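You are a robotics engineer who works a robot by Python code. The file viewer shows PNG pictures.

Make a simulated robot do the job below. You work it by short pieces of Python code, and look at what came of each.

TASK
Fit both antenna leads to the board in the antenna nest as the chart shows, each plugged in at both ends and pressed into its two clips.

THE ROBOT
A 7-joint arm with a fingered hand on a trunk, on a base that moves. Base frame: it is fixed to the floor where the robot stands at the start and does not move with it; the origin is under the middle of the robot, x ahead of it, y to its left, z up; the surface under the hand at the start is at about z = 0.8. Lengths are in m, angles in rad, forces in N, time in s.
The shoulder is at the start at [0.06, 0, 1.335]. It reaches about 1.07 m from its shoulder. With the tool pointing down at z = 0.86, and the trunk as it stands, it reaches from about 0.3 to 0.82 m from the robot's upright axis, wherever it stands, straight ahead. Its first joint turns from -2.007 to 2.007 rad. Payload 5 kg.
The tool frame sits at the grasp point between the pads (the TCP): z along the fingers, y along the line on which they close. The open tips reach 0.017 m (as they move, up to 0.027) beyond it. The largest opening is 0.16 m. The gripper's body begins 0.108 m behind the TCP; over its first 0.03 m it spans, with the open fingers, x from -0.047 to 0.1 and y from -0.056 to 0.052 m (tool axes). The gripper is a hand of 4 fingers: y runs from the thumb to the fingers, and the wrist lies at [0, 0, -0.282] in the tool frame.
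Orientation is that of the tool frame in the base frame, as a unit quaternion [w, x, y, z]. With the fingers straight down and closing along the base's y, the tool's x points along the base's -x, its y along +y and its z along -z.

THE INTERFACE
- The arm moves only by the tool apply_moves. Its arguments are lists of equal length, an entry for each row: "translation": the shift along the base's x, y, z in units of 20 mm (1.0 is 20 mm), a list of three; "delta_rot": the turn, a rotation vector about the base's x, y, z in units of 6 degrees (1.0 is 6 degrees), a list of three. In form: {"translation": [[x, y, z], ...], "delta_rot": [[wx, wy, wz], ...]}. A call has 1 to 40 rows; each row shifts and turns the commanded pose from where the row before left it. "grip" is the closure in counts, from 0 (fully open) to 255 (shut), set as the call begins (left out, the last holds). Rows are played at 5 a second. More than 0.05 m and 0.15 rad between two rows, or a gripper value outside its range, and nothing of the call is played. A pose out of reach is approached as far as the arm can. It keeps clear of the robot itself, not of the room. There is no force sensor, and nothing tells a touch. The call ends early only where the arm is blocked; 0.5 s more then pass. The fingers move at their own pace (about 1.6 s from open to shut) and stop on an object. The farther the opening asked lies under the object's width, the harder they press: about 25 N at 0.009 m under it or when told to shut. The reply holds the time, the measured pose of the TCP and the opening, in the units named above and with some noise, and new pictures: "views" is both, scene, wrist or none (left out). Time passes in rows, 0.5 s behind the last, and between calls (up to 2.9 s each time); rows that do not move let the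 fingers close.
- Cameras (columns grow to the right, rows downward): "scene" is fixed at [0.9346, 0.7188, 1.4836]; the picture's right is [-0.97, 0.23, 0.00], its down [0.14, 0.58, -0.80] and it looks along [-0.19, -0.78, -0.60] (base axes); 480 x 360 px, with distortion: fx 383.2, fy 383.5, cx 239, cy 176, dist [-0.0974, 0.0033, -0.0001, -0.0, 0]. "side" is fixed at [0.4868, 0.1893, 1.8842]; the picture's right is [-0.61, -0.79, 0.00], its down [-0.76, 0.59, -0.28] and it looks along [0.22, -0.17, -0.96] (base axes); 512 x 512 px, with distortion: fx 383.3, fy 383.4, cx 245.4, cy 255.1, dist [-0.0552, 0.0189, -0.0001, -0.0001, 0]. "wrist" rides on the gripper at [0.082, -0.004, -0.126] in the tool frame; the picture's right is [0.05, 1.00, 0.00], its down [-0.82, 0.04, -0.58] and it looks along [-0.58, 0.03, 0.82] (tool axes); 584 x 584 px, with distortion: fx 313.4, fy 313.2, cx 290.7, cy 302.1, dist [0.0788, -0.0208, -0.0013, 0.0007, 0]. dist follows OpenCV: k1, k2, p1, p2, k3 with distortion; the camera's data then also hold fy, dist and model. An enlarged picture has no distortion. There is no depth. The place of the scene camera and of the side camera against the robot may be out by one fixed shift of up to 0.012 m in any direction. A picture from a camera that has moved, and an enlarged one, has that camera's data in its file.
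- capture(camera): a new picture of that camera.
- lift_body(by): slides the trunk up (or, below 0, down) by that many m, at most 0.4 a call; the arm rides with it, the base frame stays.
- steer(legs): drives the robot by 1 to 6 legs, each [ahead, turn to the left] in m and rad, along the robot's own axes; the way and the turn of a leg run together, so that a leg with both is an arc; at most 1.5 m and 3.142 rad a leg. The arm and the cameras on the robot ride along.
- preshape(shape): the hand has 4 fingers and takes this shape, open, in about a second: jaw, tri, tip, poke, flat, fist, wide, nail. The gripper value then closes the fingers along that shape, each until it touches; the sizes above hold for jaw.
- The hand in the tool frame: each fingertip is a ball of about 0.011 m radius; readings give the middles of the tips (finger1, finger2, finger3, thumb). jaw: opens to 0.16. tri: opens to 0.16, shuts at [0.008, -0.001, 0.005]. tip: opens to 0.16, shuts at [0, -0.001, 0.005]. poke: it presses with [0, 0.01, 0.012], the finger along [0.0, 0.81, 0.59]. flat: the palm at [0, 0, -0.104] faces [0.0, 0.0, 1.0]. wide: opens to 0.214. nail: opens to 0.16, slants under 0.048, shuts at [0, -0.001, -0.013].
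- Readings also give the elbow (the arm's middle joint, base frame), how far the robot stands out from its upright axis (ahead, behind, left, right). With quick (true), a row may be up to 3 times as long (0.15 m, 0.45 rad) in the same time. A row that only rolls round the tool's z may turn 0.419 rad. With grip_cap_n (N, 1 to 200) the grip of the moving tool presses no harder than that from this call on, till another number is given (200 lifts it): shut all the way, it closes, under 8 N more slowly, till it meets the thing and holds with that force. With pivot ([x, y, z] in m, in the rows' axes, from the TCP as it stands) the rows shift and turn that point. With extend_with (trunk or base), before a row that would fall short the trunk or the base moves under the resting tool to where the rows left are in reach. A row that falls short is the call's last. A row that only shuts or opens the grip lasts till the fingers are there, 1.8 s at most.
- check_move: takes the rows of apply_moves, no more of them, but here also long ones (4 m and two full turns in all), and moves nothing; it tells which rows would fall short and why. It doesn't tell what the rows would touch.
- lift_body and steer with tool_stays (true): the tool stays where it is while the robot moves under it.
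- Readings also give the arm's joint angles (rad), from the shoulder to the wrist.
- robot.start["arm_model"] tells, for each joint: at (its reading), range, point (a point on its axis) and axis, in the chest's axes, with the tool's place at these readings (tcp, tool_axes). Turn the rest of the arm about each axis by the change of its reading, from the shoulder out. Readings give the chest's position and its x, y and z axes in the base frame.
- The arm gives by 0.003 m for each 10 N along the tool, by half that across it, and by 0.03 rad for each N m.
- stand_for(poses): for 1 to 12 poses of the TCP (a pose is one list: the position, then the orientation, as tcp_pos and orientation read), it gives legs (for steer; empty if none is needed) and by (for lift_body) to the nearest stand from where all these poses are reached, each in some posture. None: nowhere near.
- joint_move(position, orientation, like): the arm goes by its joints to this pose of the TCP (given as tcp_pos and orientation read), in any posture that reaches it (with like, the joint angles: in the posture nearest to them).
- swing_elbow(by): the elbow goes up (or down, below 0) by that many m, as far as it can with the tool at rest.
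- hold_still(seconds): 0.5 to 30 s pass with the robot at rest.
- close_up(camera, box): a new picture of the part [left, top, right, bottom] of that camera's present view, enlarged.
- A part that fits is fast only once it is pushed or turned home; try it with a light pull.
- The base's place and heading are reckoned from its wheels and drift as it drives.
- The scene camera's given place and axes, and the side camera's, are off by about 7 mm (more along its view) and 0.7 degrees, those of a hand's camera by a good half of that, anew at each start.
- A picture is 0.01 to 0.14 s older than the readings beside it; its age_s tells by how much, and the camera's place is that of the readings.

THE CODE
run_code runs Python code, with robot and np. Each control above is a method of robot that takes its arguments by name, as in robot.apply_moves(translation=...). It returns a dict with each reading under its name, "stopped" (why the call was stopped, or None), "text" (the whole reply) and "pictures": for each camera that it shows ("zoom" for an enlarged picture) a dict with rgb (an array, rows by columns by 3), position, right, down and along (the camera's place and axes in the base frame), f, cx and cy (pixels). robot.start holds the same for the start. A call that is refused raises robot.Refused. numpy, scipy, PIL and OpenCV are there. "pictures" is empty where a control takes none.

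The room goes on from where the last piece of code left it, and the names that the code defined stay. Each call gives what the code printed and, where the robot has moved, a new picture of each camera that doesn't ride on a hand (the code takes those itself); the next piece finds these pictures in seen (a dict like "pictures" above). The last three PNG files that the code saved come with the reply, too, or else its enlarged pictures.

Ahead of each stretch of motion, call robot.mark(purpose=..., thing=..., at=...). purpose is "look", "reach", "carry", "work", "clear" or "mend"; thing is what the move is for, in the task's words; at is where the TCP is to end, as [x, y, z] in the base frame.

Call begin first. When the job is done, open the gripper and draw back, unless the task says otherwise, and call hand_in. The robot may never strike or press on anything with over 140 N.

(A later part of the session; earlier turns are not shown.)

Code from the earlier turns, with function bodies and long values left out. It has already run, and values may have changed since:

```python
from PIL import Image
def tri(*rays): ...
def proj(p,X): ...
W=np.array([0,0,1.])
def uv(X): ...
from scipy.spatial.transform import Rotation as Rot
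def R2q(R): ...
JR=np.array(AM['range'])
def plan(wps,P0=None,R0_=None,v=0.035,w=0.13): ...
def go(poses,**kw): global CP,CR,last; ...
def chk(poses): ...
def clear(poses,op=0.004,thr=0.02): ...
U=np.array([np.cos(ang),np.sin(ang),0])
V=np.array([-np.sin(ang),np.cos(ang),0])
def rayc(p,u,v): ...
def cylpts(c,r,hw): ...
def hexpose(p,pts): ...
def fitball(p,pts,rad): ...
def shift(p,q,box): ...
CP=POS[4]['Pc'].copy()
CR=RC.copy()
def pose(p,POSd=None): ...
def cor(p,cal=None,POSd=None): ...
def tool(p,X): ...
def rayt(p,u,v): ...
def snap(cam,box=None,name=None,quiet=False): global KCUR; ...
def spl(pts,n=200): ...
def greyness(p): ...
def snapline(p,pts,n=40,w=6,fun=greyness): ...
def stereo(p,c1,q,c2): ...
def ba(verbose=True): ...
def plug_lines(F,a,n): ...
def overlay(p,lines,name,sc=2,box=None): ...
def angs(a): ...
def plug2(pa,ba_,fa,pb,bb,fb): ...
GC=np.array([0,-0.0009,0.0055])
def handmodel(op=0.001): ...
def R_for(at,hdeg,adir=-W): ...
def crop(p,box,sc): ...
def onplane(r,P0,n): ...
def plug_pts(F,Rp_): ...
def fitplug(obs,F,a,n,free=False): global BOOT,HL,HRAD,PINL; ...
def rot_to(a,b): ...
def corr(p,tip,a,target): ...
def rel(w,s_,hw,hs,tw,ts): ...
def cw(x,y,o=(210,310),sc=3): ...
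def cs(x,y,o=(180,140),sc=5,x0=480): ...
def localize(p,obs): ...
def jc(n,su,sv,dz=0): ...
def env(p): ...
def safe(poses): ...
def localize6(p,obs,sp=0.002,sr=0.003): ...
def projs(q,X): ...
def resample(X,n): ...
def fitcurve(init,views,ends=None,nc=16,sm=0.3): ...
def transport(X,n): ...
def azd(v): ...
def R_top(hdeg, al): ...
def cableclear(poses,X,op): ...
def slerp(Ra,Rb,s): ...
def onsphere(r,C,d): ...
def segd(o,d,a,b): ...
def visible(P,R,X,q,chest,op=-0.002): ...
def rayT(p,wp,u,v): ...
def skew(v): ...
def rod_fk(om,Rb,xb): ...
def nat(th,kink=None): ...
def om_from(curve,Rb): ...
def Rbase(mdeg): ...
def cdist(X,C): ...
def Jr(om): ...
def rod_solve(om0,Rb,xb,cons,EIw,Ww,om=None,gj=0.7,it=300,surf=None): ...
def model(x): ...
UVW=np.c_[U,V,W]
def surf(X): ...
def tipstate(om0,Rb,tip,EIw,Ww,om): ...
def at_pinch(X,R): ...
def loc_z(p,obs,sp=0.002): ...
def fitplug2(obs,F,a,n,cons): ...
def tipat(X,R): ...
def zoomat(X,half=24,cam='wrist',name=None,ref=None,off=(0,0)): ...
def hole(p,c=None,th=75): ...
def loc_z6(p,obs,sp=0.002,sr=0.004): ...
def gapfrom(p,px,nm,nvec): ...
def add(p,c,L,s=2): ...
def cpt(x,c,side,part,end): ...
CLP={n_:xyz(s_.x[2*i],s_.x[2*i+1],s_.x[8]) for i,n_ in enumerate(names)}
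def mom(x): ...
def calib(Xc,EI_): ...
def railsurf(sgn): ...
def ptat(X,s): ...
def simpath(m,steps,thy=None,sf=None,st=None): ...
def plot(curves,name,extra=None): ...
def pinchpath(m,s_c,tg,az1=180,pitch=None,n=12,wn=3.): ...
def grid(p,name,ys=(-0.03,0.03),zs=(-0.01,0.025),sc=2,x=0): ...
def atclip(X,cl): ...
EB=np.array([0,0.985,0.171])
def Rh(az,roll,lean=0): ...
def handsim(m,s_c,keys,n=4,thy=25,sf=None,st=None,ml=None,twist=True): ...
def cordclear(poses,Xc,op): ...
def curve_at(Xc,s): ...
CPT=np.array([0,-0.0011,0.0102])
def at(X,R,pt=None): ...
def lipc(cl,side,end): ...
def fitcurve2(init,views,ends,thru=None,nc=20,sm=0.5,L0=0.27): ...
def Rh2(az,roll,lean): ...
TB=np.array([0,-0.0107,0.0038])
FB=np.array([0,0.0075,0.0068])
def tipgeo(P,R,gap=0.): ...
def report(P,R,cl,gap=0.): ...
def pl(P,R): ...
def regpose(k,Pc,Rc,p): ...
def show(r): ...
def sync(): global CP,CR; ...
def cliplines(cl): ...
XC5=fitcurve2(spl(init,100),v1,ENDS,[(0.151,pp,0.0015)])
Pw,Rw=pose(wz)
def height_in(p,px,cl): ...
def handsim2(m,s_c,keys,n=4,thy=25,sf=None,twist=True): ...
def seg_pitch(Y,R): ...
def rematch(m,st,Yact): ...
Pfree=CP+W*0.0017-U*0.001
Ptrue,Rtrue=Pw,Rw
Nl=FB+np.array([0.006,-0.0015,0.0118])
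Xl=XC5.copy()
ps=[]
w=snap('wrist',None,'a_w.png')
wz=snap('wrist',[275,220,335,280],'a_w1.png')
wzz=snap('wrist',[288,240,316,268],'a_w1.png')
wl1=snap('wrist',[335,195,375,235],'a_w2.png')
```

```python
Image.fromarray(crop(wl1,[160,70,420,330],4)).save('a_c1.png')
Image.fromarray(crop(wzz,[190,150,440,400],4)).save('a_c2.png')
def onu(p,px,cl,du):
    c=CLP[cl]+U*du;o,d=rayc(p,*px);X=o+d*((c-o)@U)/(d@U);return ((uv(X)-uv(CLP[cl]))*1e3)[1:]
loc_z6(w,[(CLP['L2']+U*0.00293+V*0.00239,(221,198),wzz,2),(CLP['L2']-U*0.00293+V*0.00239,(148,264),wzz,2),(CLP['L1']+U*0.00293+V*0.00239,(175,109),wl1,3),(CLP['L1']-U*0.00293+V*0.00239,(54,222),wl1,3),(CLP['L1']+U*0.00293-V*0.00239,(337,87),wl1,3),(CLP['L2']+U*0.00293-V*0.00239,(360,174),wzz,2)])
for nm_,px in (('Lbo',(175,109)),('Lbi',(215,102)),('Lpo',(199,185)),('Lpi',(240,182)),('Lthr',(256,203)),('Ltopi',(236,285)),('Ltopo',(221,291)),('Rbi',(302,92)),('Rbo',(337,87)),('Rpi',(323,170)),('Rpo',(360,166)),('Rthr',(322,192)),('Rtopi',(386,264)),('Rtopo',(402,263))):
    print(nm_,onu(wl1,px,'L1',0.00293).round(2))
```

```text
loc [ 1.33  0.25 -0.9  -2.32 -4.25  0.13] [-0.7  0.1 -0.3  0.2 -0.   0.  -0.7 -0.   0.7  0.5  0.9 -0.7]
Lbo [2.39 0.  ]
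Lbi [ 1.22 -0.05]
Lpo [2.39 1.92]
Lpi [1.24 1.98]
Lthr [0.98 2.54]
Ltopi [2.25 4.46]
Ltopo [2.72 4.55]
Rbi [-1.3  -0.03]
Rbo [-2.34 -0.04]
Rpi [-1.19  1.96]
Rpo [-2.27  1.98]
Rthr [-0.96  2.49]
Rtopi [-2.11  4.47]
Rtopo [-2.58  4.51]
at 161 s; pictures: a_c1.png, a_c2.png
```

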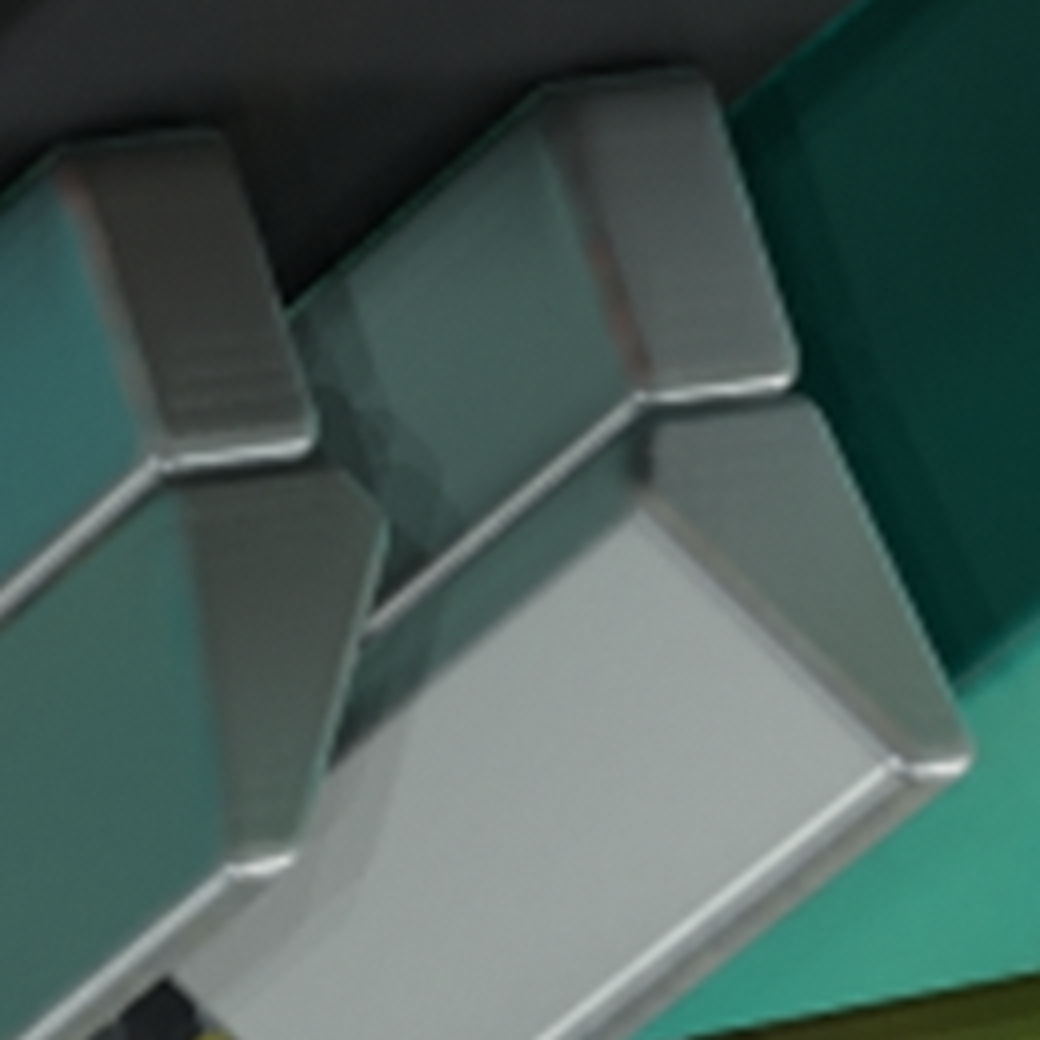

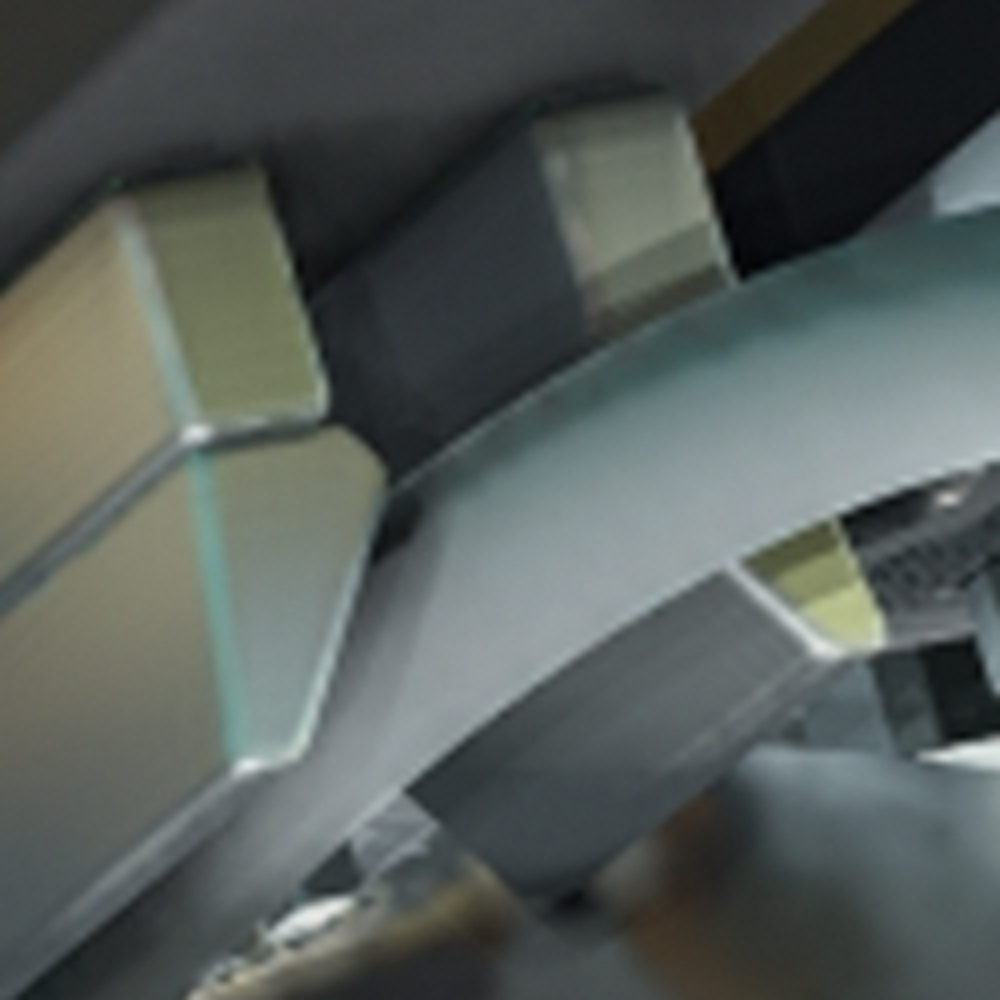

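```python
Pw,Rw=pose(wzz);OFFP=Pw-CP;OFFR=Rw@CR.T
report(Pw,Rw,'L2');print('pinch',((uv(Pw+Rw@CPT)-uv(CLP['L2']))*1e3).round(1),(OFFP*1e3).round(1))
def rot_about(P,R,c,axis,deg):
    M=Rot.from_rotvec(np.array(axis)*np.radians(deg)).as_matrix();return c+M@(P-c),M@R
c0=CLP['L2']+W*0.00325
for dr,dl,dv,dz in ((8,0,0.7,0),(12,0,1.0,0.3),(12,6,1.0,0.3),(10,6,1.0,0.0)):
    P,R=rot_about(Pw,Rw,c0,-U,dr);P,R=rot_about(P,R,P+R@GC,R@EB,dl);P=P+V*dv*1e-3+W*dz*1e-3
    print(dr,dl,'x tool',(UVW.T@R[:,0]).round(2),'ball line',(UVW.T@R@EB).round(2),'pinch',((uv(P+R@CPT)-uv(CLP['L2']))*1e3).round(1));report(P,R,'L2')
    chk([(P-OFFP,OFFR.T@R)] if dr<9 else plan([(P-OFFP,OFFR.T@R)]))
print(JR)
```

```text
thumb-rail 1.3 thumb-clip 2.1 finger-rail 3.0 finger-clip -0.3 | finger ctr [-7.3 -4.4 13.4] nail [-11.1  -8.4   1.3] thumbnail [-17.7   9.   -5.2]
pinch [-12.2   1.7   8.6] [ 1.   0.7 -0.9]
8 0 x tool [ 0.7  -0.1  -0.71] ball line [ 0.21 -0.92  0.34] pinch [-12.2   3.2   8.3]
 thumb-rail 1.2 thumb-clip 2.7 finger-rail 3.5 finger-clip 0.0 | finger ctr [-7.3 -2.2 13.9] nail [-11.1  -7.9   2.5] thumbnail [-17.7   8.4  -6.4]
every row is in reach
fingertips at the last pose, as now bent (base frame): [[0.836, 0.145, 0.881], [0.823, 0.239, 0.859], [0.801, 0.169, 0.923], [0.826, 0.255, 0.853]]
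12 0 x tool [ 0.7  -0.15 -0.7 ] ball line [ 0.21 -0.89  0.4 ] pinch [-12.2   3.8   8.4]
 thumb-rail 1.3 thumb-clip 3.0 finger-rail 4.0 finger-clip 0.5 | finger ctr [-7.3 -1.2 14.4] nail [-11.1  -7.6   3.4] thumbnail [-17.7   8.   -6.6]
every row is in reach
fingertips at the last pose, as now bent (base frame): [[0.837, 0.147, 0.887], [0.824, 0.24, 0.86], [0.804, 0.174, 0.929], [0.827, 0.255, 0.852]]
12 6 x tool [ 0.77 -0.1  -0.63] ball line [ 0.21 -0.89  0.4 ] pinch [-11.9   3.7   8.1]
 thumb-rail 1.3 thumb-clip 3.0 finger-rail 4.0 finger-clip 0.5 | finger ctr [-7.3 -1.2 14.4] nail [-9.8 -7.5  3. ] thumbnail [-16.1   8.1  -7.3]
every row is in reach
fingertips at the last pose, as now bent (base frame): [[0.838, 0.149, 0.89], [0.824, 0.24, 0.86], [0.8, 0.175, 0.928], [0.826, 0.255, 0.852]]
10 6 x tool [ 0.77 -0.08 -0.64] ball line [ 0.21 -0.9   0.37] pinch [-11.9   3.6   7.8]
 thumb-rail 1.3 thumb-clip 2.9 finger-rail 3.6 finger-clip 0.1 | finger ctr [-7.3 -1.5 14. ] nail [-9.8 -7.5  2.4] thumbnail [-16.1   8.4  -7.3]
every row is in reach
fingertips at the last pose, as now bent (base frame): [[0.838, 0.147, 0.887], [0.823, 0.24, 0.859], [0.798, 0.172, 0.925], [0.826, 0.255, 0.852]]
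[[-1.9548  1.9548]
 [-0.3142  2.7053]
 [-2.5656  2.5656]
 [ 0.0349  2.5656]
 [-2.8623  2.8623]
 [-2.8623  2.8623]
 [-3.002   3.002 ]]
at 161 s; pictures: scene, side
```

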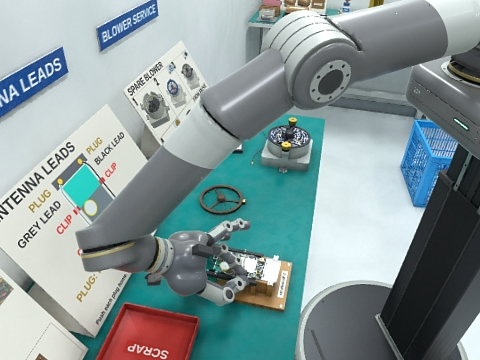

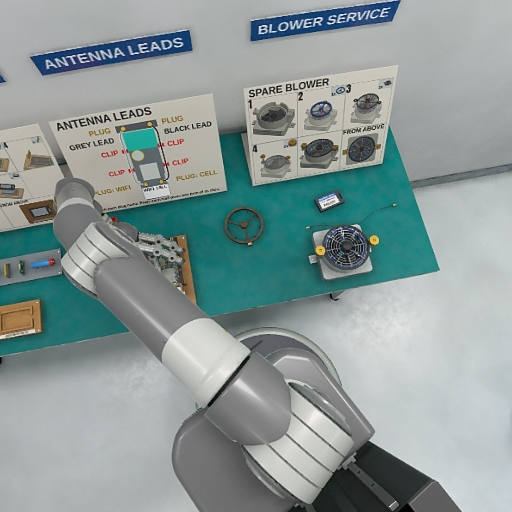

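```python
Image.fromarray(crop(wzz,[100,300,360,560],4)).save('a_c2.png')
for px in ((178,425),(200,408),(225,385),(250,360),(290,320),(337,272)):
    o,d=rayt(wzz,*px)
    df=np.linalg.norm(np.cross(FB-o,d));dt=np.linalg.norm(np.cross(TB-o,d))
    o2,d2_=rayc(wzz,*px);out=[]
    for yv in (0,0.001,0.002):
        X=o2+d2_*((CLP['L2']+V*yv-o2)@V)/(d2_@V);out.append(((uv(X)-uv(CLP['L2']))*1e3).round(1).tolist())
    print(px,round(df*1e3,1),round(dt*1e3,1),out)
for px in ((235,412),(290,382),(200,455),(470,356)):
    o,d=rayt(wzz,*px);print('finger sil',round(np.linalg.norm(np.cross(FB-o,d))*1e3,1))
for px in ((60,338),(130,395),(175,455)):
    o,d=rayt(wzz,*px);print('thumb sil',round(np.linalg.norm(np.cross(TB-o,d))*1e3,1))
```

```text
(178, 425) 10.7 13.8 [[-9.0, 0.0, 3.7], [-6.9, 1.0, 4.1], [-4.9, 2.0, 4.6]]
(200, 408) 10.7 14.6 [[-7.1, -0.0, 3.7], [-5.1, 1.0, 4.2], [-3.1, 2.0, 4.6]]
(225, 385) 10.8 15.6 [[-5.0, 0.0, 3.6], [-3.0, 1.0, 4.1], [-1.0, 2.0, 4.6]]
(250, 360) 11.1 16.7 [[-2.9, 0.0, 3.5], [-0.9, 1.0, 4.0], [1.0, 2.0, 4.5]]
(290, 320) 11.7 18.4 [[0.4, -0.0, 3.4], [2.3, 1.0, 3.8], [4.2, 2.0, 4.3]]
(337, 272) 12.8 20.4 [[4.1, 0.0, 3.1], [6.0, 1.0, 3.6], [7.8, 2.0, 4.1]]
finger sil 9.9
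finger sil 9.9
finger sil 9.5
finger sil 10.1
thumb sil 13.2
thumb sil 13.3
thumb sil 13.2
at 161 s; pictures: a_c2.png
```

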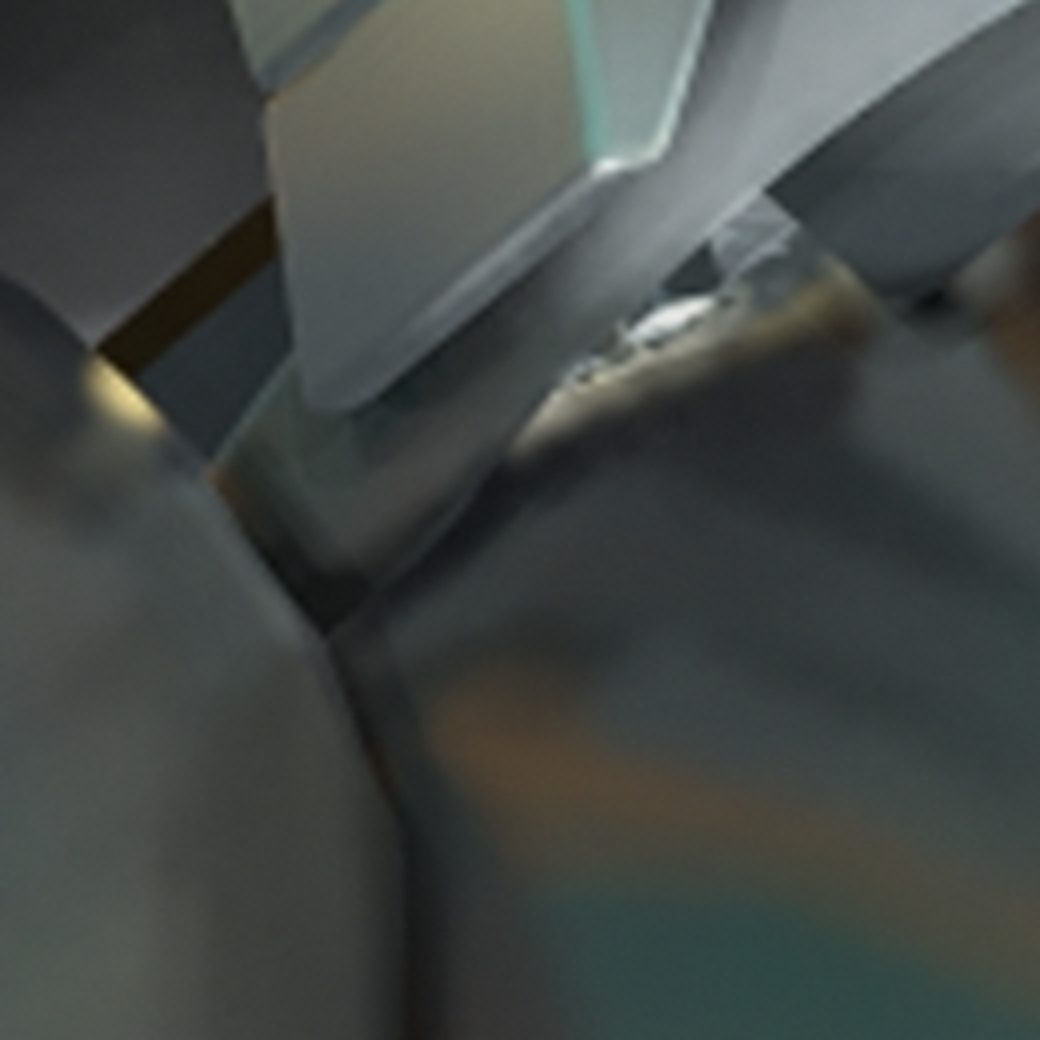

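```python
TB=np.array([0,-0.0099,0.0048]);FB=np.array([0,0.0080,0.0067])
def seat(P,R,cl,gap=0.,rc=0.0010):
    t,f_,_,_=tipgeo(P,R,gap);c=uv(CLP[cl]);t=t-c;f_=f_-c
    a_,b_=f_[1:],t[1:];D=np.linalg.norm(b_-a_);e=(b_-a_)/D;r1,r2=0.0104+rc,0.0122+rc
    x=(r1*r1-r2*r2+D*D)/(2*D);h=np.sqrt(max(r1*r1-x*x,0));n_=np.array([e[1],-e[0]]);n_*=-np.sign(n_[1]);return ((a_+e*x+n_*h)*1e3).round(1)
report(Pw,Rw,'L2');print(seat(Pw,Rw,'L2'))
def posefor(dr,dl,fc):
    P,R=rot_about(Pw,Rw,c0,-U,dr);P,R=rot_about(P,R,P+R@GC,R@EB,dl)
    return P+(CLP['L2']+UVW@np.array(fc)*1e-3-(P+R@FB)),R
for dr,dl,fc in ((10,8,(-9.2,-2.2,12.4)),(14,8,(-9.4,-1.0,12.6)),(14,14,(-9.4,-1.0,12.6)),(18,8,(-9.4,0,12.7))):
    P,R=posefor(dr,dl,fc);print(dr,dl,'seat',seat(P,R,'L2'),(UVW.T@R@EB).round(2));report(P,R,'L2')
```

```text
thumb-rail 0.2 thumb-clip 1.4 finger-rail 3.3 finger-clip -0.1 | finger ctr [-7.  -4.8 13.6] nail [-10.9  -8.8   1.5] thumbnail [-18.1   7.8  -5.6]
[0.2 3.4]
10 8 seat [0.8 1.4] [ 0.21 -0.9   0.37]
 thumb-rail -1.1 thumb-clip 3.0 finger-rail 2.0 finger-clip -0.3 | finger ctr [-9.2 -2.2 12.4] nail [-11.2  -8.1   0.6] thumbnail [-18.    7.   -9.7]
14 8 seat [1.3 1.4] [ 0.21 -0.88  0.43]
 thumb-rail -0.9 thumb-clip 3.6 finger-rail 2.2 finger-clip 0.0 | finger ctr [-9.4 -1.  12.6] nail [-11.4  -7.7   1.3] thumbnail [-18.2   6.6 -10.1]
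14 14 seat [1.2 1.4] [ 0.21 -0.88  0.43]
 thumb-rail -0.9 thumb-clip 3.5 finger-rail 2.2 finger-clip 0.0 | finger ctr [-9.4 -1.  12.6] nail [-10.1  -7.5   1. ] thumbnail [-16.4   6.7 -10.6]
18 8 seat [1.5 1.4] [ 0.21 -0.84  0.49]
 thumb-rail -0.8 thumb-clip 3.9 finger-rail 2.3 finger-clip 0.1 | finger ctr [-9.4 -0.  12.7] nail [-11.4  -7.5   1.9] thumbnail [-18.2   6.  -10.5]
at 161 s; pictures: none, as the robot has not moved
```

```python
keys=[(6,3,(-7.8,-3.1,14.0)),(12,6,(-8.7,-1.3,14.2)),(18,8,(-9.4,0.1,14.0)),(18,8,(-9.5,0.4,13.1)),(18,8,(-9.5,0.5,12.2))]
ps=[]
for dr,dl,fc in keys:
    P,R=posefor(dr,dl,fc);print('seat',seat(P,R,'L2'));report(P,R,'L2');ps.append((P-OFFP,OFFR.T@R))
clear(ps,0.0,0.012);safe(ps)
r=go(ps)
w=snap('wrist',None,'a_w.png')
wz=snap('wrist',[280,235,320,275],'a_w1.png')
```

```text
seat [0.7 3.3]
 thumb-rail 0.1 thumb-clip 2.2 finger-rail 3.6 finger-clip 0.3 | finger ctr [-7.8 -3.1 14. ] nail [-11.   -8.3   2.1] thumbnail [-18.    7.4  -6.8]
seat [1.4 3.1]
 thumb-rail 0.1 thumb-clip 3.3 finger-rail 3.8 finger-clip 0.9 | finger ctr [-8.7 -1.3 14.2] nail [-11.2  -7.6   2.8] thumbnail [-18.1   7.   -8. ]
seat [1.6 2.7]
 thumb-rail -0.3 thumb-clip 4.0 finger-rail 3.6 finger-clip 1.1 | finger ctr [-9.4  0.1 14. ] nail [-11.4  -7.4   3.2] thumbnail [-18.2   6.1  -9.2]
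seat [1.9 1.8]
 thumb-rail -0.3 thumb-clip 4.2 finger-rail 2.7 finger-clip 0.5 | finger ctr [-9.5  0.4 13.1] nail [-11.5  -7.1   2.3] thumbnail [-18.3   6.4 -10.1]
seat [2.  0.9]
 thumb-rail -0.4 thumb-clip 4.3 finger-rail 1.8 finger-clip -0.2 | finger ctr [-9.5  0.5 12.2] nail [-11.5  -7.    1.4] thumbnail [-18.3   6.5 -11. ]
clear {('nails', 'frame'): (0.0006, 4), ('nails', 'board'): (0.0002, 4), ('thtip', 'frame'): (0.0006, 0), ('thtip', 'board'): (0.0102, 0), ('ftip', 'frame'): (0.0015, 4), ('ftip', 'board'): (0.002, 4), ('th', 'tray'): (0.0094, 4)}
rows 5 net turn 18.1
t 162.3 stopped None uv [0.0289 0.0486 0.8577] err mm [0.  1.5 0.9] deg [-0.18  0.04  0.18]
 open 0.0 tips [[0.03, 0.1062, -0.0023], [0.0003, 0.0082, 0.0054], [-0.0306, 0.1062, -0.003], [-0.0001, -0.0105, 0.004]] q [-0.344, 1.7, -0.312, 0.646, -0.688, 2.269, 1.276] elbow [-0.07  0.05  1.25]
pose 58 reading-chain [0.  1.5 0.9] cam-chain [-0.8  2.3  0.6] [-0.18  0.04  0.18]
a_w.png wrist id 248 f 313.4 c 290.7 302.1
a_w1.png wrist id 249 f 4583.8 c 156.6 979.0
at 162 s; pictures: scene, side, a_w.png, a_w1.png
```

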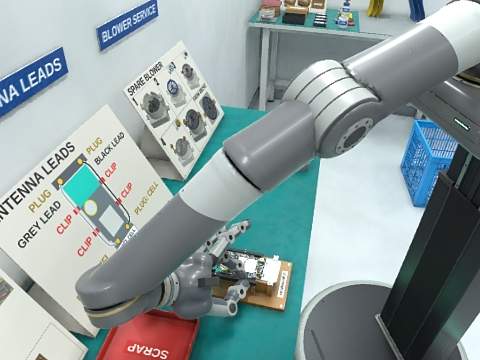

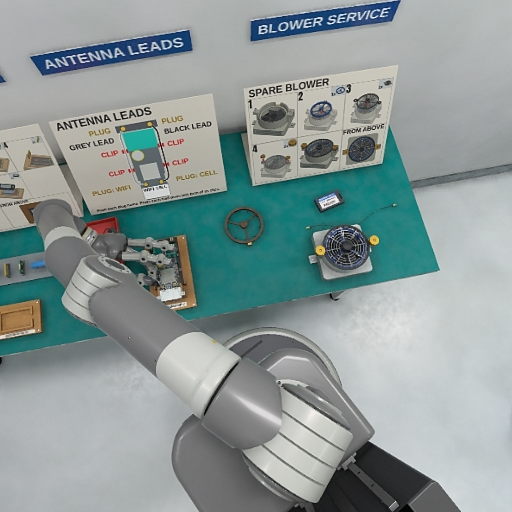

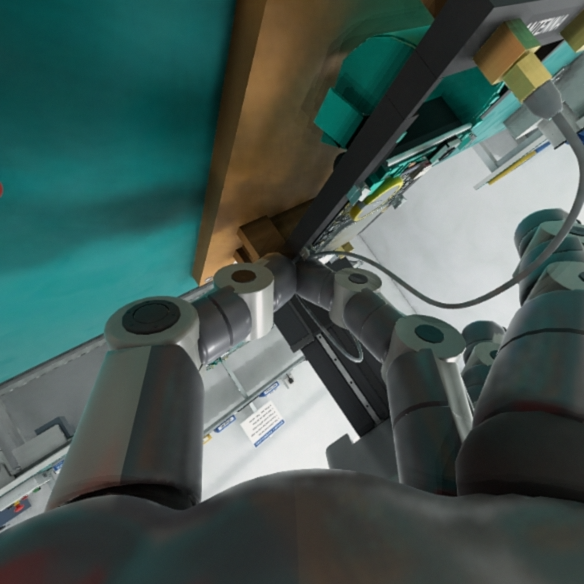

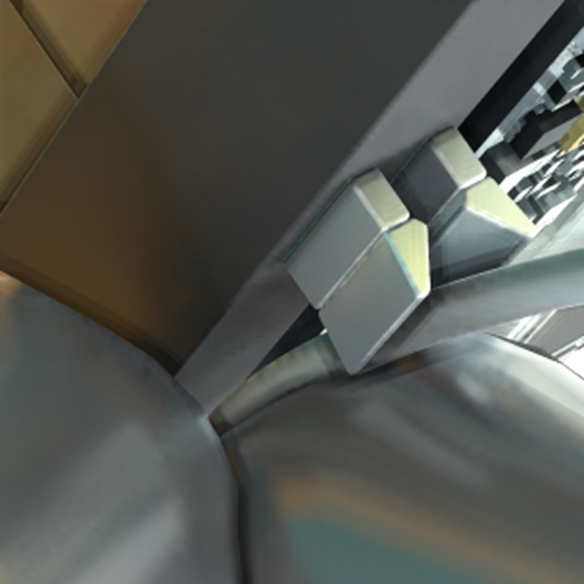

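```python
def cp_(cl,du,y,z): return CLP[cl]+U*du*1e-3+V*y*1e-3+W*z*1e-3
wl1=snap('wrist',[350,175,410,235],'a_w2.png')
loc_z6(w,[(cp_('L2',2.93,2.37,0),(354,178),wz,2),(cp_('L2',-2.93,2.37,0),(287,262),wz,2),(cp_('L2',2.93,-2.37,0),(454,127),wz,2),(cp_('L2',2.93,2.45,4.5),(424,294),wz,2),(cp_('L2',-2.93,2.45,4.5),(353,372),wz,2),(cp_('L2',2.93,-2.45,4.5),(532,233),wz,2)],sp=0.001,sr=0.003)
print(proj(cor(wl1),cp_('L1',2.93,2.37,0)),proj(cor(wl1),cp_('L1',2.93,2.45,4.5)))
Pw,Rw=pose(wz);report(Pw,Rw,'L2');print(seat(Pw,Rw,'L2'),((Pw-CP)@UVW*1e3).round(1),(OFFP@UVW*1e3).round(1))
```

```text
a_w2.png wrist id 250 f 3094.6 c -576.3 1235.9
loc [ 1.16  0.45 -0.85  1.34 -0.3   0.71] [-2.   1.1 -1.8 -0.2  0.5 -1.   0.9 -0.3  1.7 -0.4  0.6  0.7]
[42.2731 99.7615] [113.7348 201.9982]
 thumb-rail 0.1 thumb-clip 4.9 finger-rail 2.1 finger-clip 0.1 | finger ctr [-9.7  1.  12.5] nail [-11.8  -6.5   1.7] thumbnail [-18.6   7.  -10.6]
[2.5 1.2] [ 0.3  1.5 -0.6] [ 0.6  1.  -0.9]
at 162 s; pictures: a_w2.png
```

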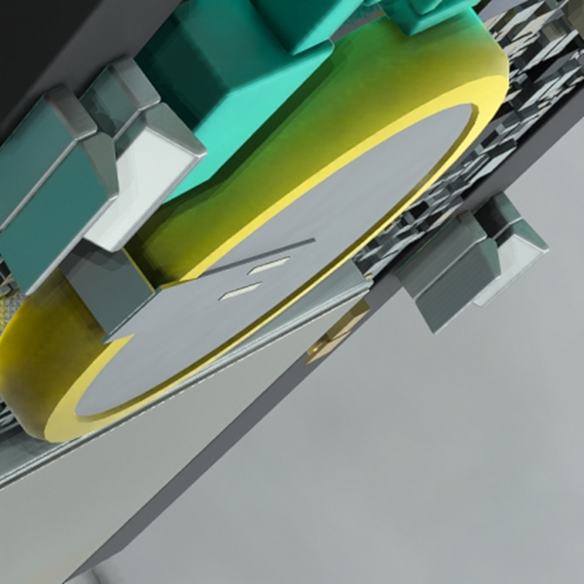

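```python
Pw,Rw=pose(wzz)
keys=[(18,9,(-9.2,0.1,13.3)),(18,11,(-7.3,-0.2,14.4)),(18,13,(-4.5,-0.5,15.1)),(18,15,(-2,-0.6,15.2)),(18,16,(-0.3,-0.6,14.8)),(18,16,(-0.3,-0.6,12.8)),(18,16,(-0.3,-0.6,10.8))]
ps=[]
for dr,dl,fc in keys:
    P,R=posefor(dr,dl,fc);print('seat',seat(P,R,'L2'));report(P,R,'L2');ps.append((P-OFFP,OFFR.T@R))
safe(ps)
r=go(ps)
w=snap('wrist',None,'a_w.png')
wz=snap('wrist',[280,240,320,280],'a_w1.png')
```

```text
seat [1.6 2. ]
 thumb-rail -0.5 thumb-clip 3.8 finger-rail 2.9 finger-clip 0.4 | finger ctr [-9.2  0.1 13.3] nail [-11.   -7.3   2.4] thumbnail [-17.7   6.1 -10. ]
seat [1.3 3.1]
 thumb-rail -0.4 thumb-clip 2.4 finger-rail 4.0 finger-clip 0.5 | finger ctr [-7.3 -0.2 14.4] nail [-8.7 -7.6  3.4] thumbnail [-15.2   5.8  -9.1]
seat [1.  3.8]
 thumb-rail -0.4 thumb-clip 0.6 finger-rail 4.7 finger-clip 0.4 | finger ctr [-4.5 -0.5 15.1] nail [-5.4 -7.8  4. ] thumbnail [-11.8   5.6  -8.5]
seat [0.8 3.9]
 thumb-rail -0.5 thumb-clip -0.4 finger-rail 4.8 finger-clip 0.4 | finger ctr [-2.  -0.6 15.2] nail [-2.5 -7.9  4. ] thumbnail [-8.7  5.5 -8.6]
seat [0.8 3.5]
 thumb-rail -0.7 thumb-clip -0.8 finger-rail 4.4 finger-clip 0.0 | finger ctr [-0.3 -0.6 14.8] nail [-0.5 -7.8  3.6] thumbnail [-6.7  5.6 -9.1]
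seat [0.8 1.5]
 thumb-rail -1.4 thumb-clip -0.8 finger-rail 2.4 finger-clip -2.0 | finger ctr [-0.3 -0.6 12.8] nail [-0.5 -7.8  1.6] thumbnail [ -6.7   5.6 -11.1]
seat [ 0.8 -0.5]
 thumb-rail -1.8 thumb-clip -0.8 finger-rail 0.4 finger-clip -4.0 | finger ctr [-0.3 -0.6 10.8] nail [-0.5 -7.8 -0.4] thumbnail [ -6.7   5.6 -13.1]
rows 7 net turn 8.0
t 164.2 stopped None uv [0.0375 0.0472 0.8575] err mm [-0.2  1.2  1.7] deg [-0.01 -0.04 -0.08]
 open 0.0 tips [[0.0296, 0.1084, -0.0031], [-0.0007, 0.0085, 0.0059], [-0.0301, 0.1077, -0.0015], [0.0, -0.0098, 0.0039]] q [-0.396, 1.58, -0.305, 0.853, -0.565, 1.963, 1.473] elbow [-0.08  0.07  1.29]
pose 59 reading-chain [-0.2  1.2  1.7] cam-chain [-1.3  2.2  2.2] [-0.01 -0.04 -0.08]
a_w.png wrist id 251 f 313.4 c 290.7 302.1
a_w1.png wrist id 252 f 4583.8 c 156.6 905.8
at 164 s; pictures: scene, side, a_w.png, a_w1.png
```

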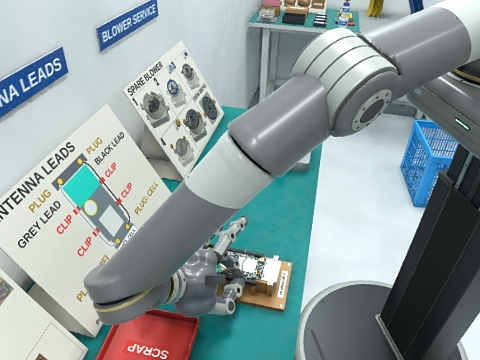

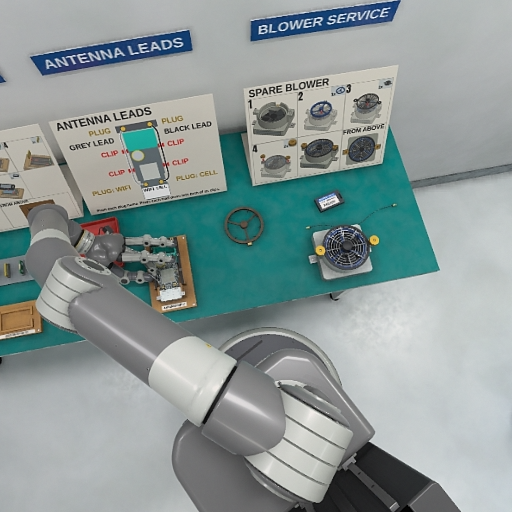

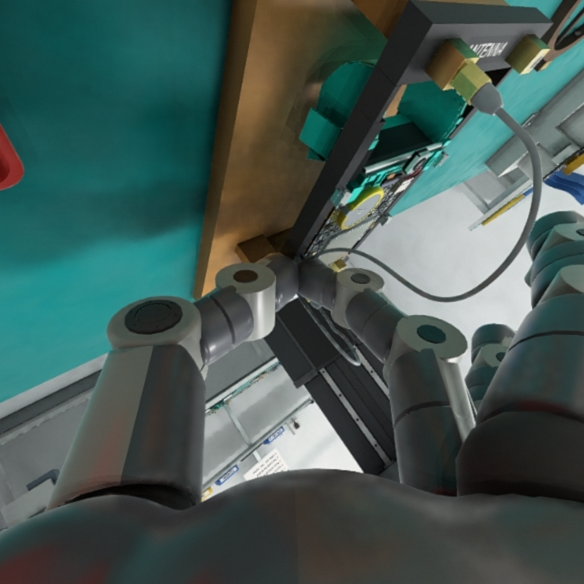

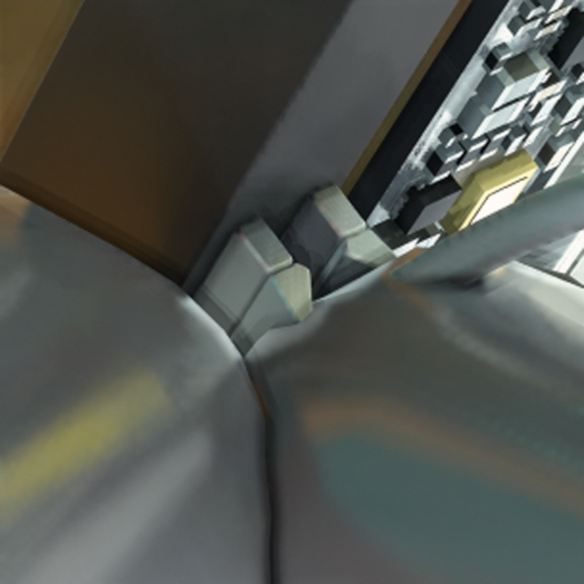

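```python
Image.fromarray(crop(wz,[220,150,520,400],4)).save('a_c2.png')
loc_z6(w,[(cp_('L2',2.93,2.37,0),(237,226),wz,2),(cp_('L2',-2.93,2.37,0),(193,299),wz,2),(cp_('L2',2.93,-2.37,0),(334,183),wz,2),(cp_('L2',2.93,2.37,2),(269,272),wz,2),(cp_('L2',2.93,-2.37,2),(365,228),wz,2)],sp=0.001,sr=0.003)
Pq,Rq=pose(wz);report(Pq,Rq,'L2');print(seat(Pq,Rq,'L2'),((Pq-CP)@UVW*1e3).round(1))
for px in ((400,275),(430,268),(470,254),(520,232),(575,208)):
    o2,d2_=rayc(wz,*px);out=[]
    for du in (0,0.003,0.006,0.01,0.015):
        X=o2+d2_*((CLP['L2']+U*du-o2)@U)/(d2_@U);out.append(((uv(X)-uv(CLP['L2']))*1e3).round(1).tolist())
    print(px,out)
sc2=snap('scene',[210,240,282,294],'a_s2.png')
d3=snap('side',[140,240,196,296],'a_d.png')
```

```text
loc [ 3.8   2.03  1.07  3.47  1.57 -2.18] [ 0.6 -0.8 -5.1  7.9  1.2 -1.9  1.  -2.   2.  -2.9]
 thumb-rail 1.7 thumb-clip 2.1 finger-rail 3.1 finger-clip -1.3 | finger ctr [ 1.   2.4 13.5] nail [ 0.6 -4.8  2.3] thumbnail [ -5.6   8.6 -10.3]
[3.9 2.2] [1.9 4.  1.8]
(400, 275) [[0.0, -4.4, 3.3], [3.0, -2.0, 4.3], [6.0, 0.4, 5.4], [10.0, 3.6, 6.8], [15.0, 7.6, 8.6]]
(430, 268) [[-0.0, -5.7, 3.5], [3.0, -3.3, 4.6], [6.0, -0.8, 5.6], [10.0, 2.4, 7.1], [15.0, 6.5, 8.8]]
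(470, 254) [[0.0, -7.6, 3.7], [3.0, -5.1, 4.8], [6.0, -2.6, 5.8], [10.0, 0.7, 7.2], [15.0, 4.8, 9.0]]
(520, 232) [[0.0, -10.1, 3.8], [3.0, -7.6, 4.8], [6.0, -5.0, 5.9], [10.0, -1.6, 7.3], [15.0, 2.6, 9.0]]
(575, 208) [[0.0, -12.9, 3.9], [3.0, -10.3, 4.9], [6.0, -7.7, 6.0], [10.0, -4.2, 7.4], [15.0, 0.1, 9.1]]
a_s2.png scene id 253 f 2494.4 c 193.9 -417.3
a_d.png side id 254 f 3474.6 c 960.2 138.3
at 164 s; pictures: a_c2.png, a_s2.png, a_d.png
```

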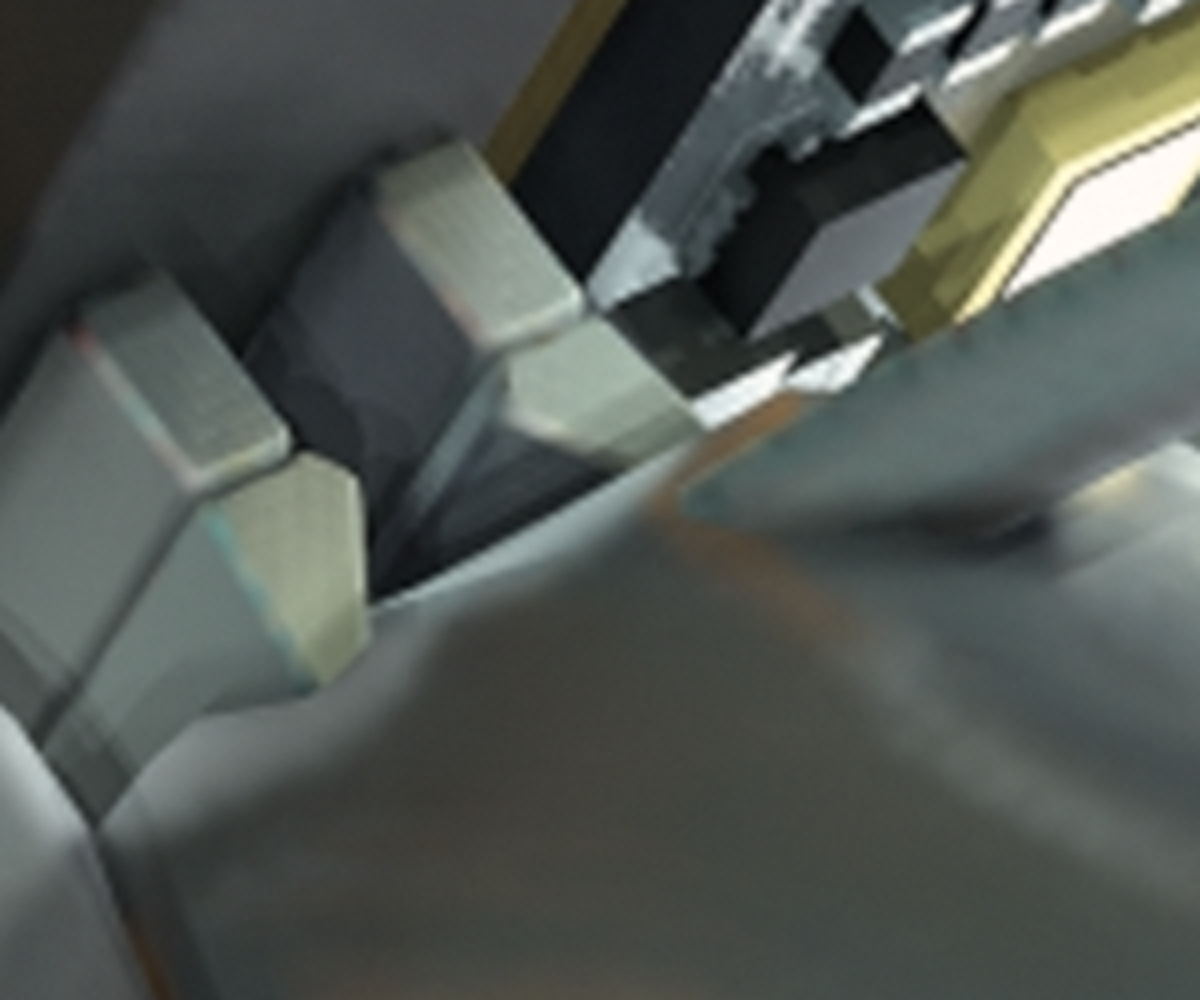

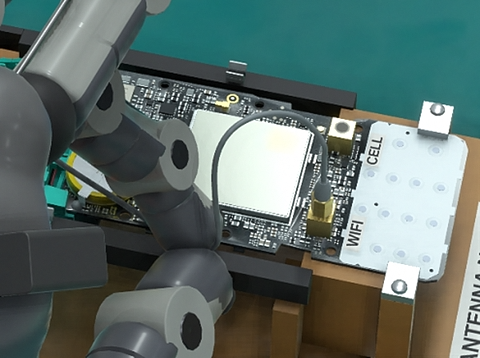

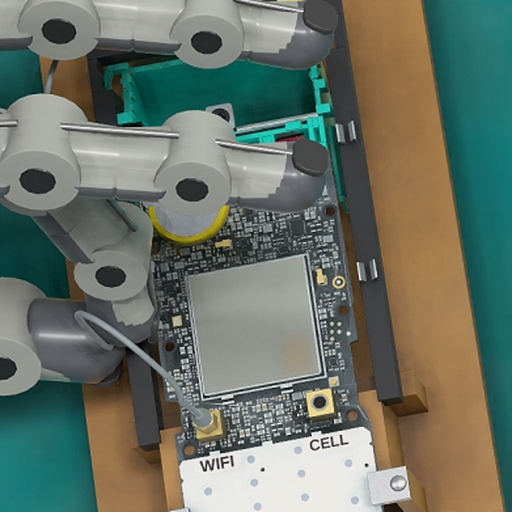

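```python
wl1=snap('wrist',[320,175,380,235],'a_w2.png')
sc3=snap('scene',[214,258,246,282],'a_s2.png')
```

```text
a_w2.png wrist id 255 f 3074.1 c -282.8 1232.4
a_s2.png scene id 256 f 5487.6 c 369.8 -1175.1
at 164 s; pictures: a_w2.png, a_s2.png
```

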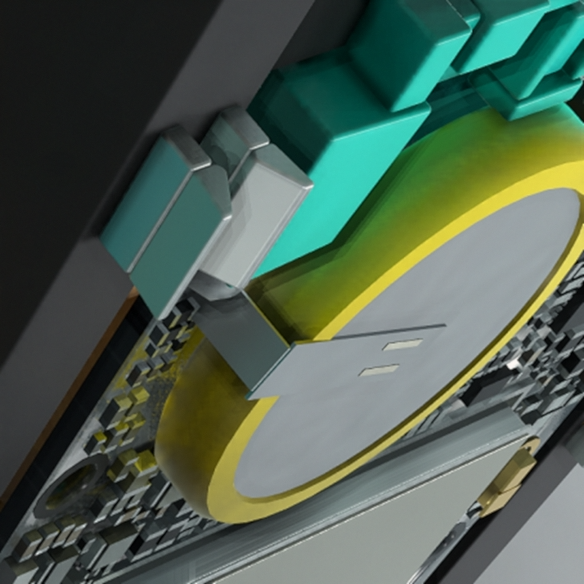

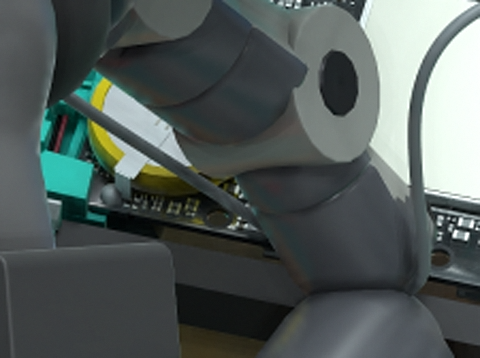

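```python
loc_z6(w,[(cp_('L2',2.93,2.37,0),(237,226),wz,2),(cp_('L2',2.93,-2.37,0),(334,183),wz,2),(cp_('L2',2.93,2.37,2),(269,272),wz,2),(cp_('L2',2.93,-2.37,2),(365,228),wz,2),
 (cp_('L1',2.93,2.37,0),(163,134),wl1,2),(cp_('L1',-2.93,2.37,0),(102,236),wl1,2),(cp_('L1',2.93,-2.37,0),(240,104),wl1,2),(cp_('L1',2.93,-2.45,4.5),(309,186),wl1,2),(cp_('L1',-2.93,2.45,4.5),(160,318),wl1,2)],sp=0.0015,sr=0.004)
Pq,Rq=pose(wz);report(Pq,Rq,'L2');print(seat(Pq,Rq,'L2'),((Pq-CP)@UVW*1e3).round(1))
wf=snap('wrist',[290,220,410,340],'a_w2.png')
cwp=[rayc(wz,*px) for px in spl([(400,275),(430,268),(470,254),(520,232),(575,208)],20)]+[rayc(w,*px) for px in spl([(323,252),(335,249),(350,251),(370,260),(390,275),(410,289),(440,299)],60)]
for px in ((252,218),(225,200),(190,177),(150,152),(110,126),(72,100)):
    rr=rayc(sc3,*px);b=min((tri(rr,q) for q in cwp),key=lambda t:t[1][0])
    print(px,((uv(b[0])-uv(CLP['L2']))*1e3).round(1),round(b[1][0]*1e3,2),'dist to finger ctr',round(np.linalg.norm(b[0]-(Pq+Rq@FB))*1e3,1))
```

```text
loc [ 1.65  1.54  0.35  0.2  -2.    2.72] [-1.   1.   0.1 -0.3 -0.3  0.   1.2 -1.1 -0.5 -0.9 -2.1  0.8  0.5  0.5  0.8 -0.1  1.2  0.3]
 thumb-rail 0.1 thumb-clip 0.8 finger-rail 2.4 finger-clip -2.0 | finger ctr [-0.6  1.  12.8] nail [-0.9 -6.2  1.6] thumbnail [ -7.2   7.2 -11. ]
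[2.4 1.5] [0.2 2.6 1.1]
a_w2.png wrist id 257 f 1531.0 c 5.7 398.8
(252, 218) [14.7 -3.   8.8] 0.21 dist to finger ctr 16.3
(225, 200) [18.9 -3.9 10.8] 0.14 dist to finger ctr 20.3
(190, 177) [23.9 -3.6 14.4] 0.01 dist to finger ctr 25.0
(150, 152) [29.3 -2.5 19.3] 0.07 dist to finger ctr 30.9
(110, 126) [34.5 -0.8 25.2] 0.08 dist to finger ctr 37.3
(72, 100) [39.2  1.4 31.9] 0.12 dist to finger ctr 44.2
at 164 s; pictures: a_w2.png
```

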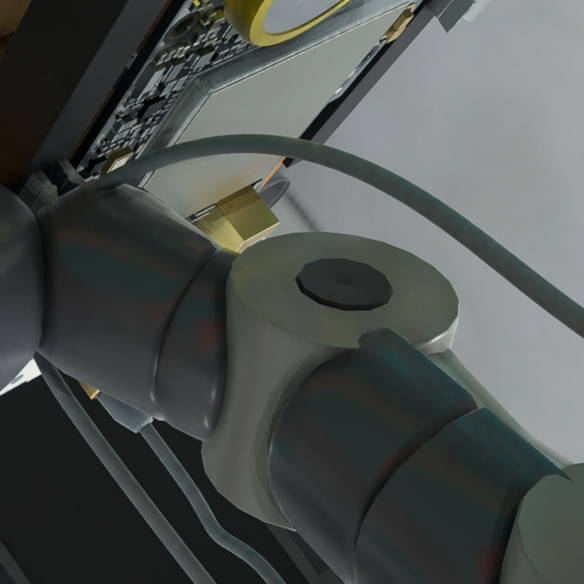

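```python
TB0,FB0=TB.copy(),FB.copy()
TB=np.array([0,-0.0140,0.0036]);FB=np.array([0,0.0123,0.0068])
keys=[(20,17,(-0.3,0.0,11.2)),(24,20,(-0.2,0,10.8)),(27,22,(0,0,10.0)),(27,22,(0,0,10.0))]
ps=[]
for dr,dl,fc in keys:
    P,R=posefor(dr,dl,fc);report(P,R,'L2');ps.append((P-OFFP,OFFR.T@R))
clear(ps,0.004,0.012);safe(ps)
r=go(ps,grip=249,grip_cap_n=5)
w=snap('wrist',None,'a_w.png')
wz=snap('wrist',[285,240,325,280],'a_w1.png')
```

```text
thumb-rail 5.3 thumb-clip 6.9 finger-rail 0.8 finger-clip -3.6 | finger ctr [-0.3 -0.  11.2] nail [-0.3 -7.6  0.2] thumbnail [ -8.3  12.3 -17.5]
 thumb-rail 4.2 thumb-clip 6.3 finger-rail 0.4 finger-clip -4.0 | finger ctr [-0.2  0.  10.8] nail [ 0.5 -8.2  0.3] thumbnail [ -7.3  10.4 -18.9]
 thumb-rail 3.4 thumb-clip 6.1 finger-rail -0.4 finger-clip -4.8 | finger ctr [ 0.  0. 10.] nail [ 1.3 -6.3 -0.2] thumbnail [ -6.5   8.9 -20.3]
 thumb-rail 3.4 thumb-clip 6.1 finger-rail -0.4 finger-clip -4.8 | finger ctr [ 0.  0. 10.] nail [ 1.3 -6.3 -0.2] thumbnail [ -6.5   8.9 -20.3]
clear {('nails', 'frame'): (-0.0026, 3), ('nails', 'board'): (0.0001, 3), ('thtip', 'frame'): (0.0025, 2), ('ftip', 'frame'): (-0.0022, 3), ('ftip', 'board'): (-0.0002, 2), ('th', 'tray'): (0.005, 3)}
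rows 4 net turn 9.7
t 165.5 stopped None uv [0.0358 0.0521 0.852 ] err mm [0.3 2.9 1.4] deg [-0.14 -0.11  0.1 ]
 open 0.0043 tips [[0.0301, 0.1243, -0.0139], [0.0002, 0.0148, 0.0069], [-0.0309, 0.1238, -0.0147], [0.0003, -0.0144, 0.0042]] q [-0.471, 1.663, -0.367, 0.757, -0.654, 2.065, 1.51] elbow [-0.11  0.09  1.26]
pose 60 reading-chain [0.3 2.9 1.4] cam-chain [-1.8  5.1  1.3] [-0.14 -0.11  0.1 ]
a_w.png wrist id 258 f 313.4 c 290.7 302.1
a_w1.png wrist id 259 f 4583.8 c 82.8 905.8
at 165 s; pictures: scene, side, a_w.png, a_w1.png
```

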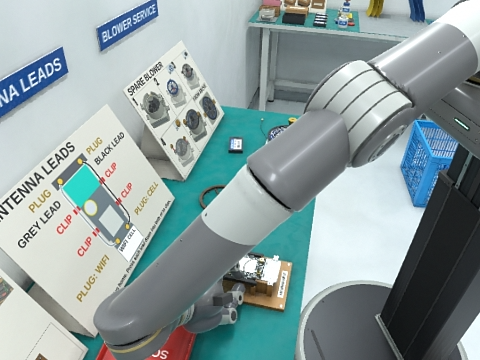

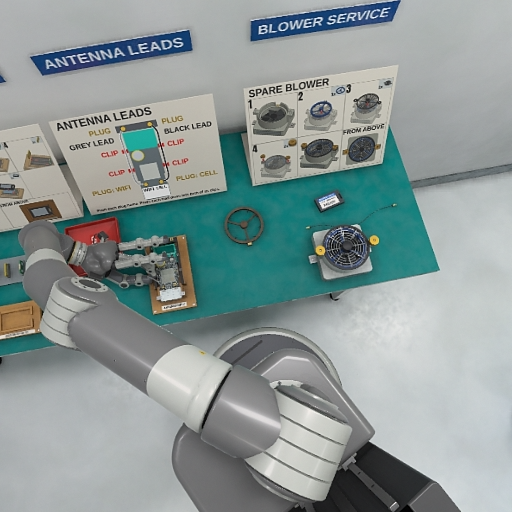

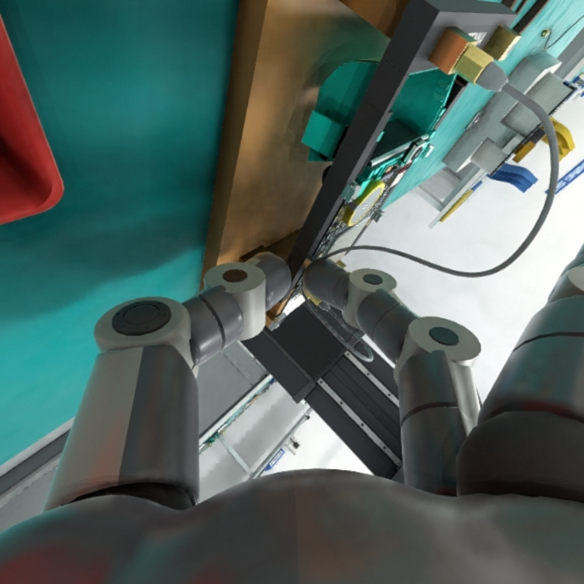

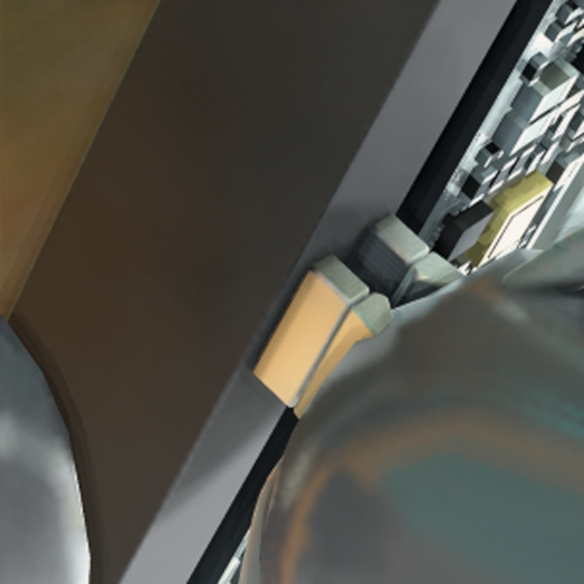

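```python
wf=snap('wrist',[285,230,385,330],'a_w2.png')
wl1=snap('wrist',[325,170,385,230],'a_w1.png')
d3=snap('side',[140,250,186,296],'a_d.png')
```

```text
a_w2.png wrist id 260 f 1837.2 c 34.3 420.5
a_w1.png wrist id 261 f 3082.2 c -332.4 1282.1
a_d.png side id 262 f 4227.9 c 1168.4 57.3
at 165 s; pictures: a_w2.png, a_w1.png, a_d.png
```

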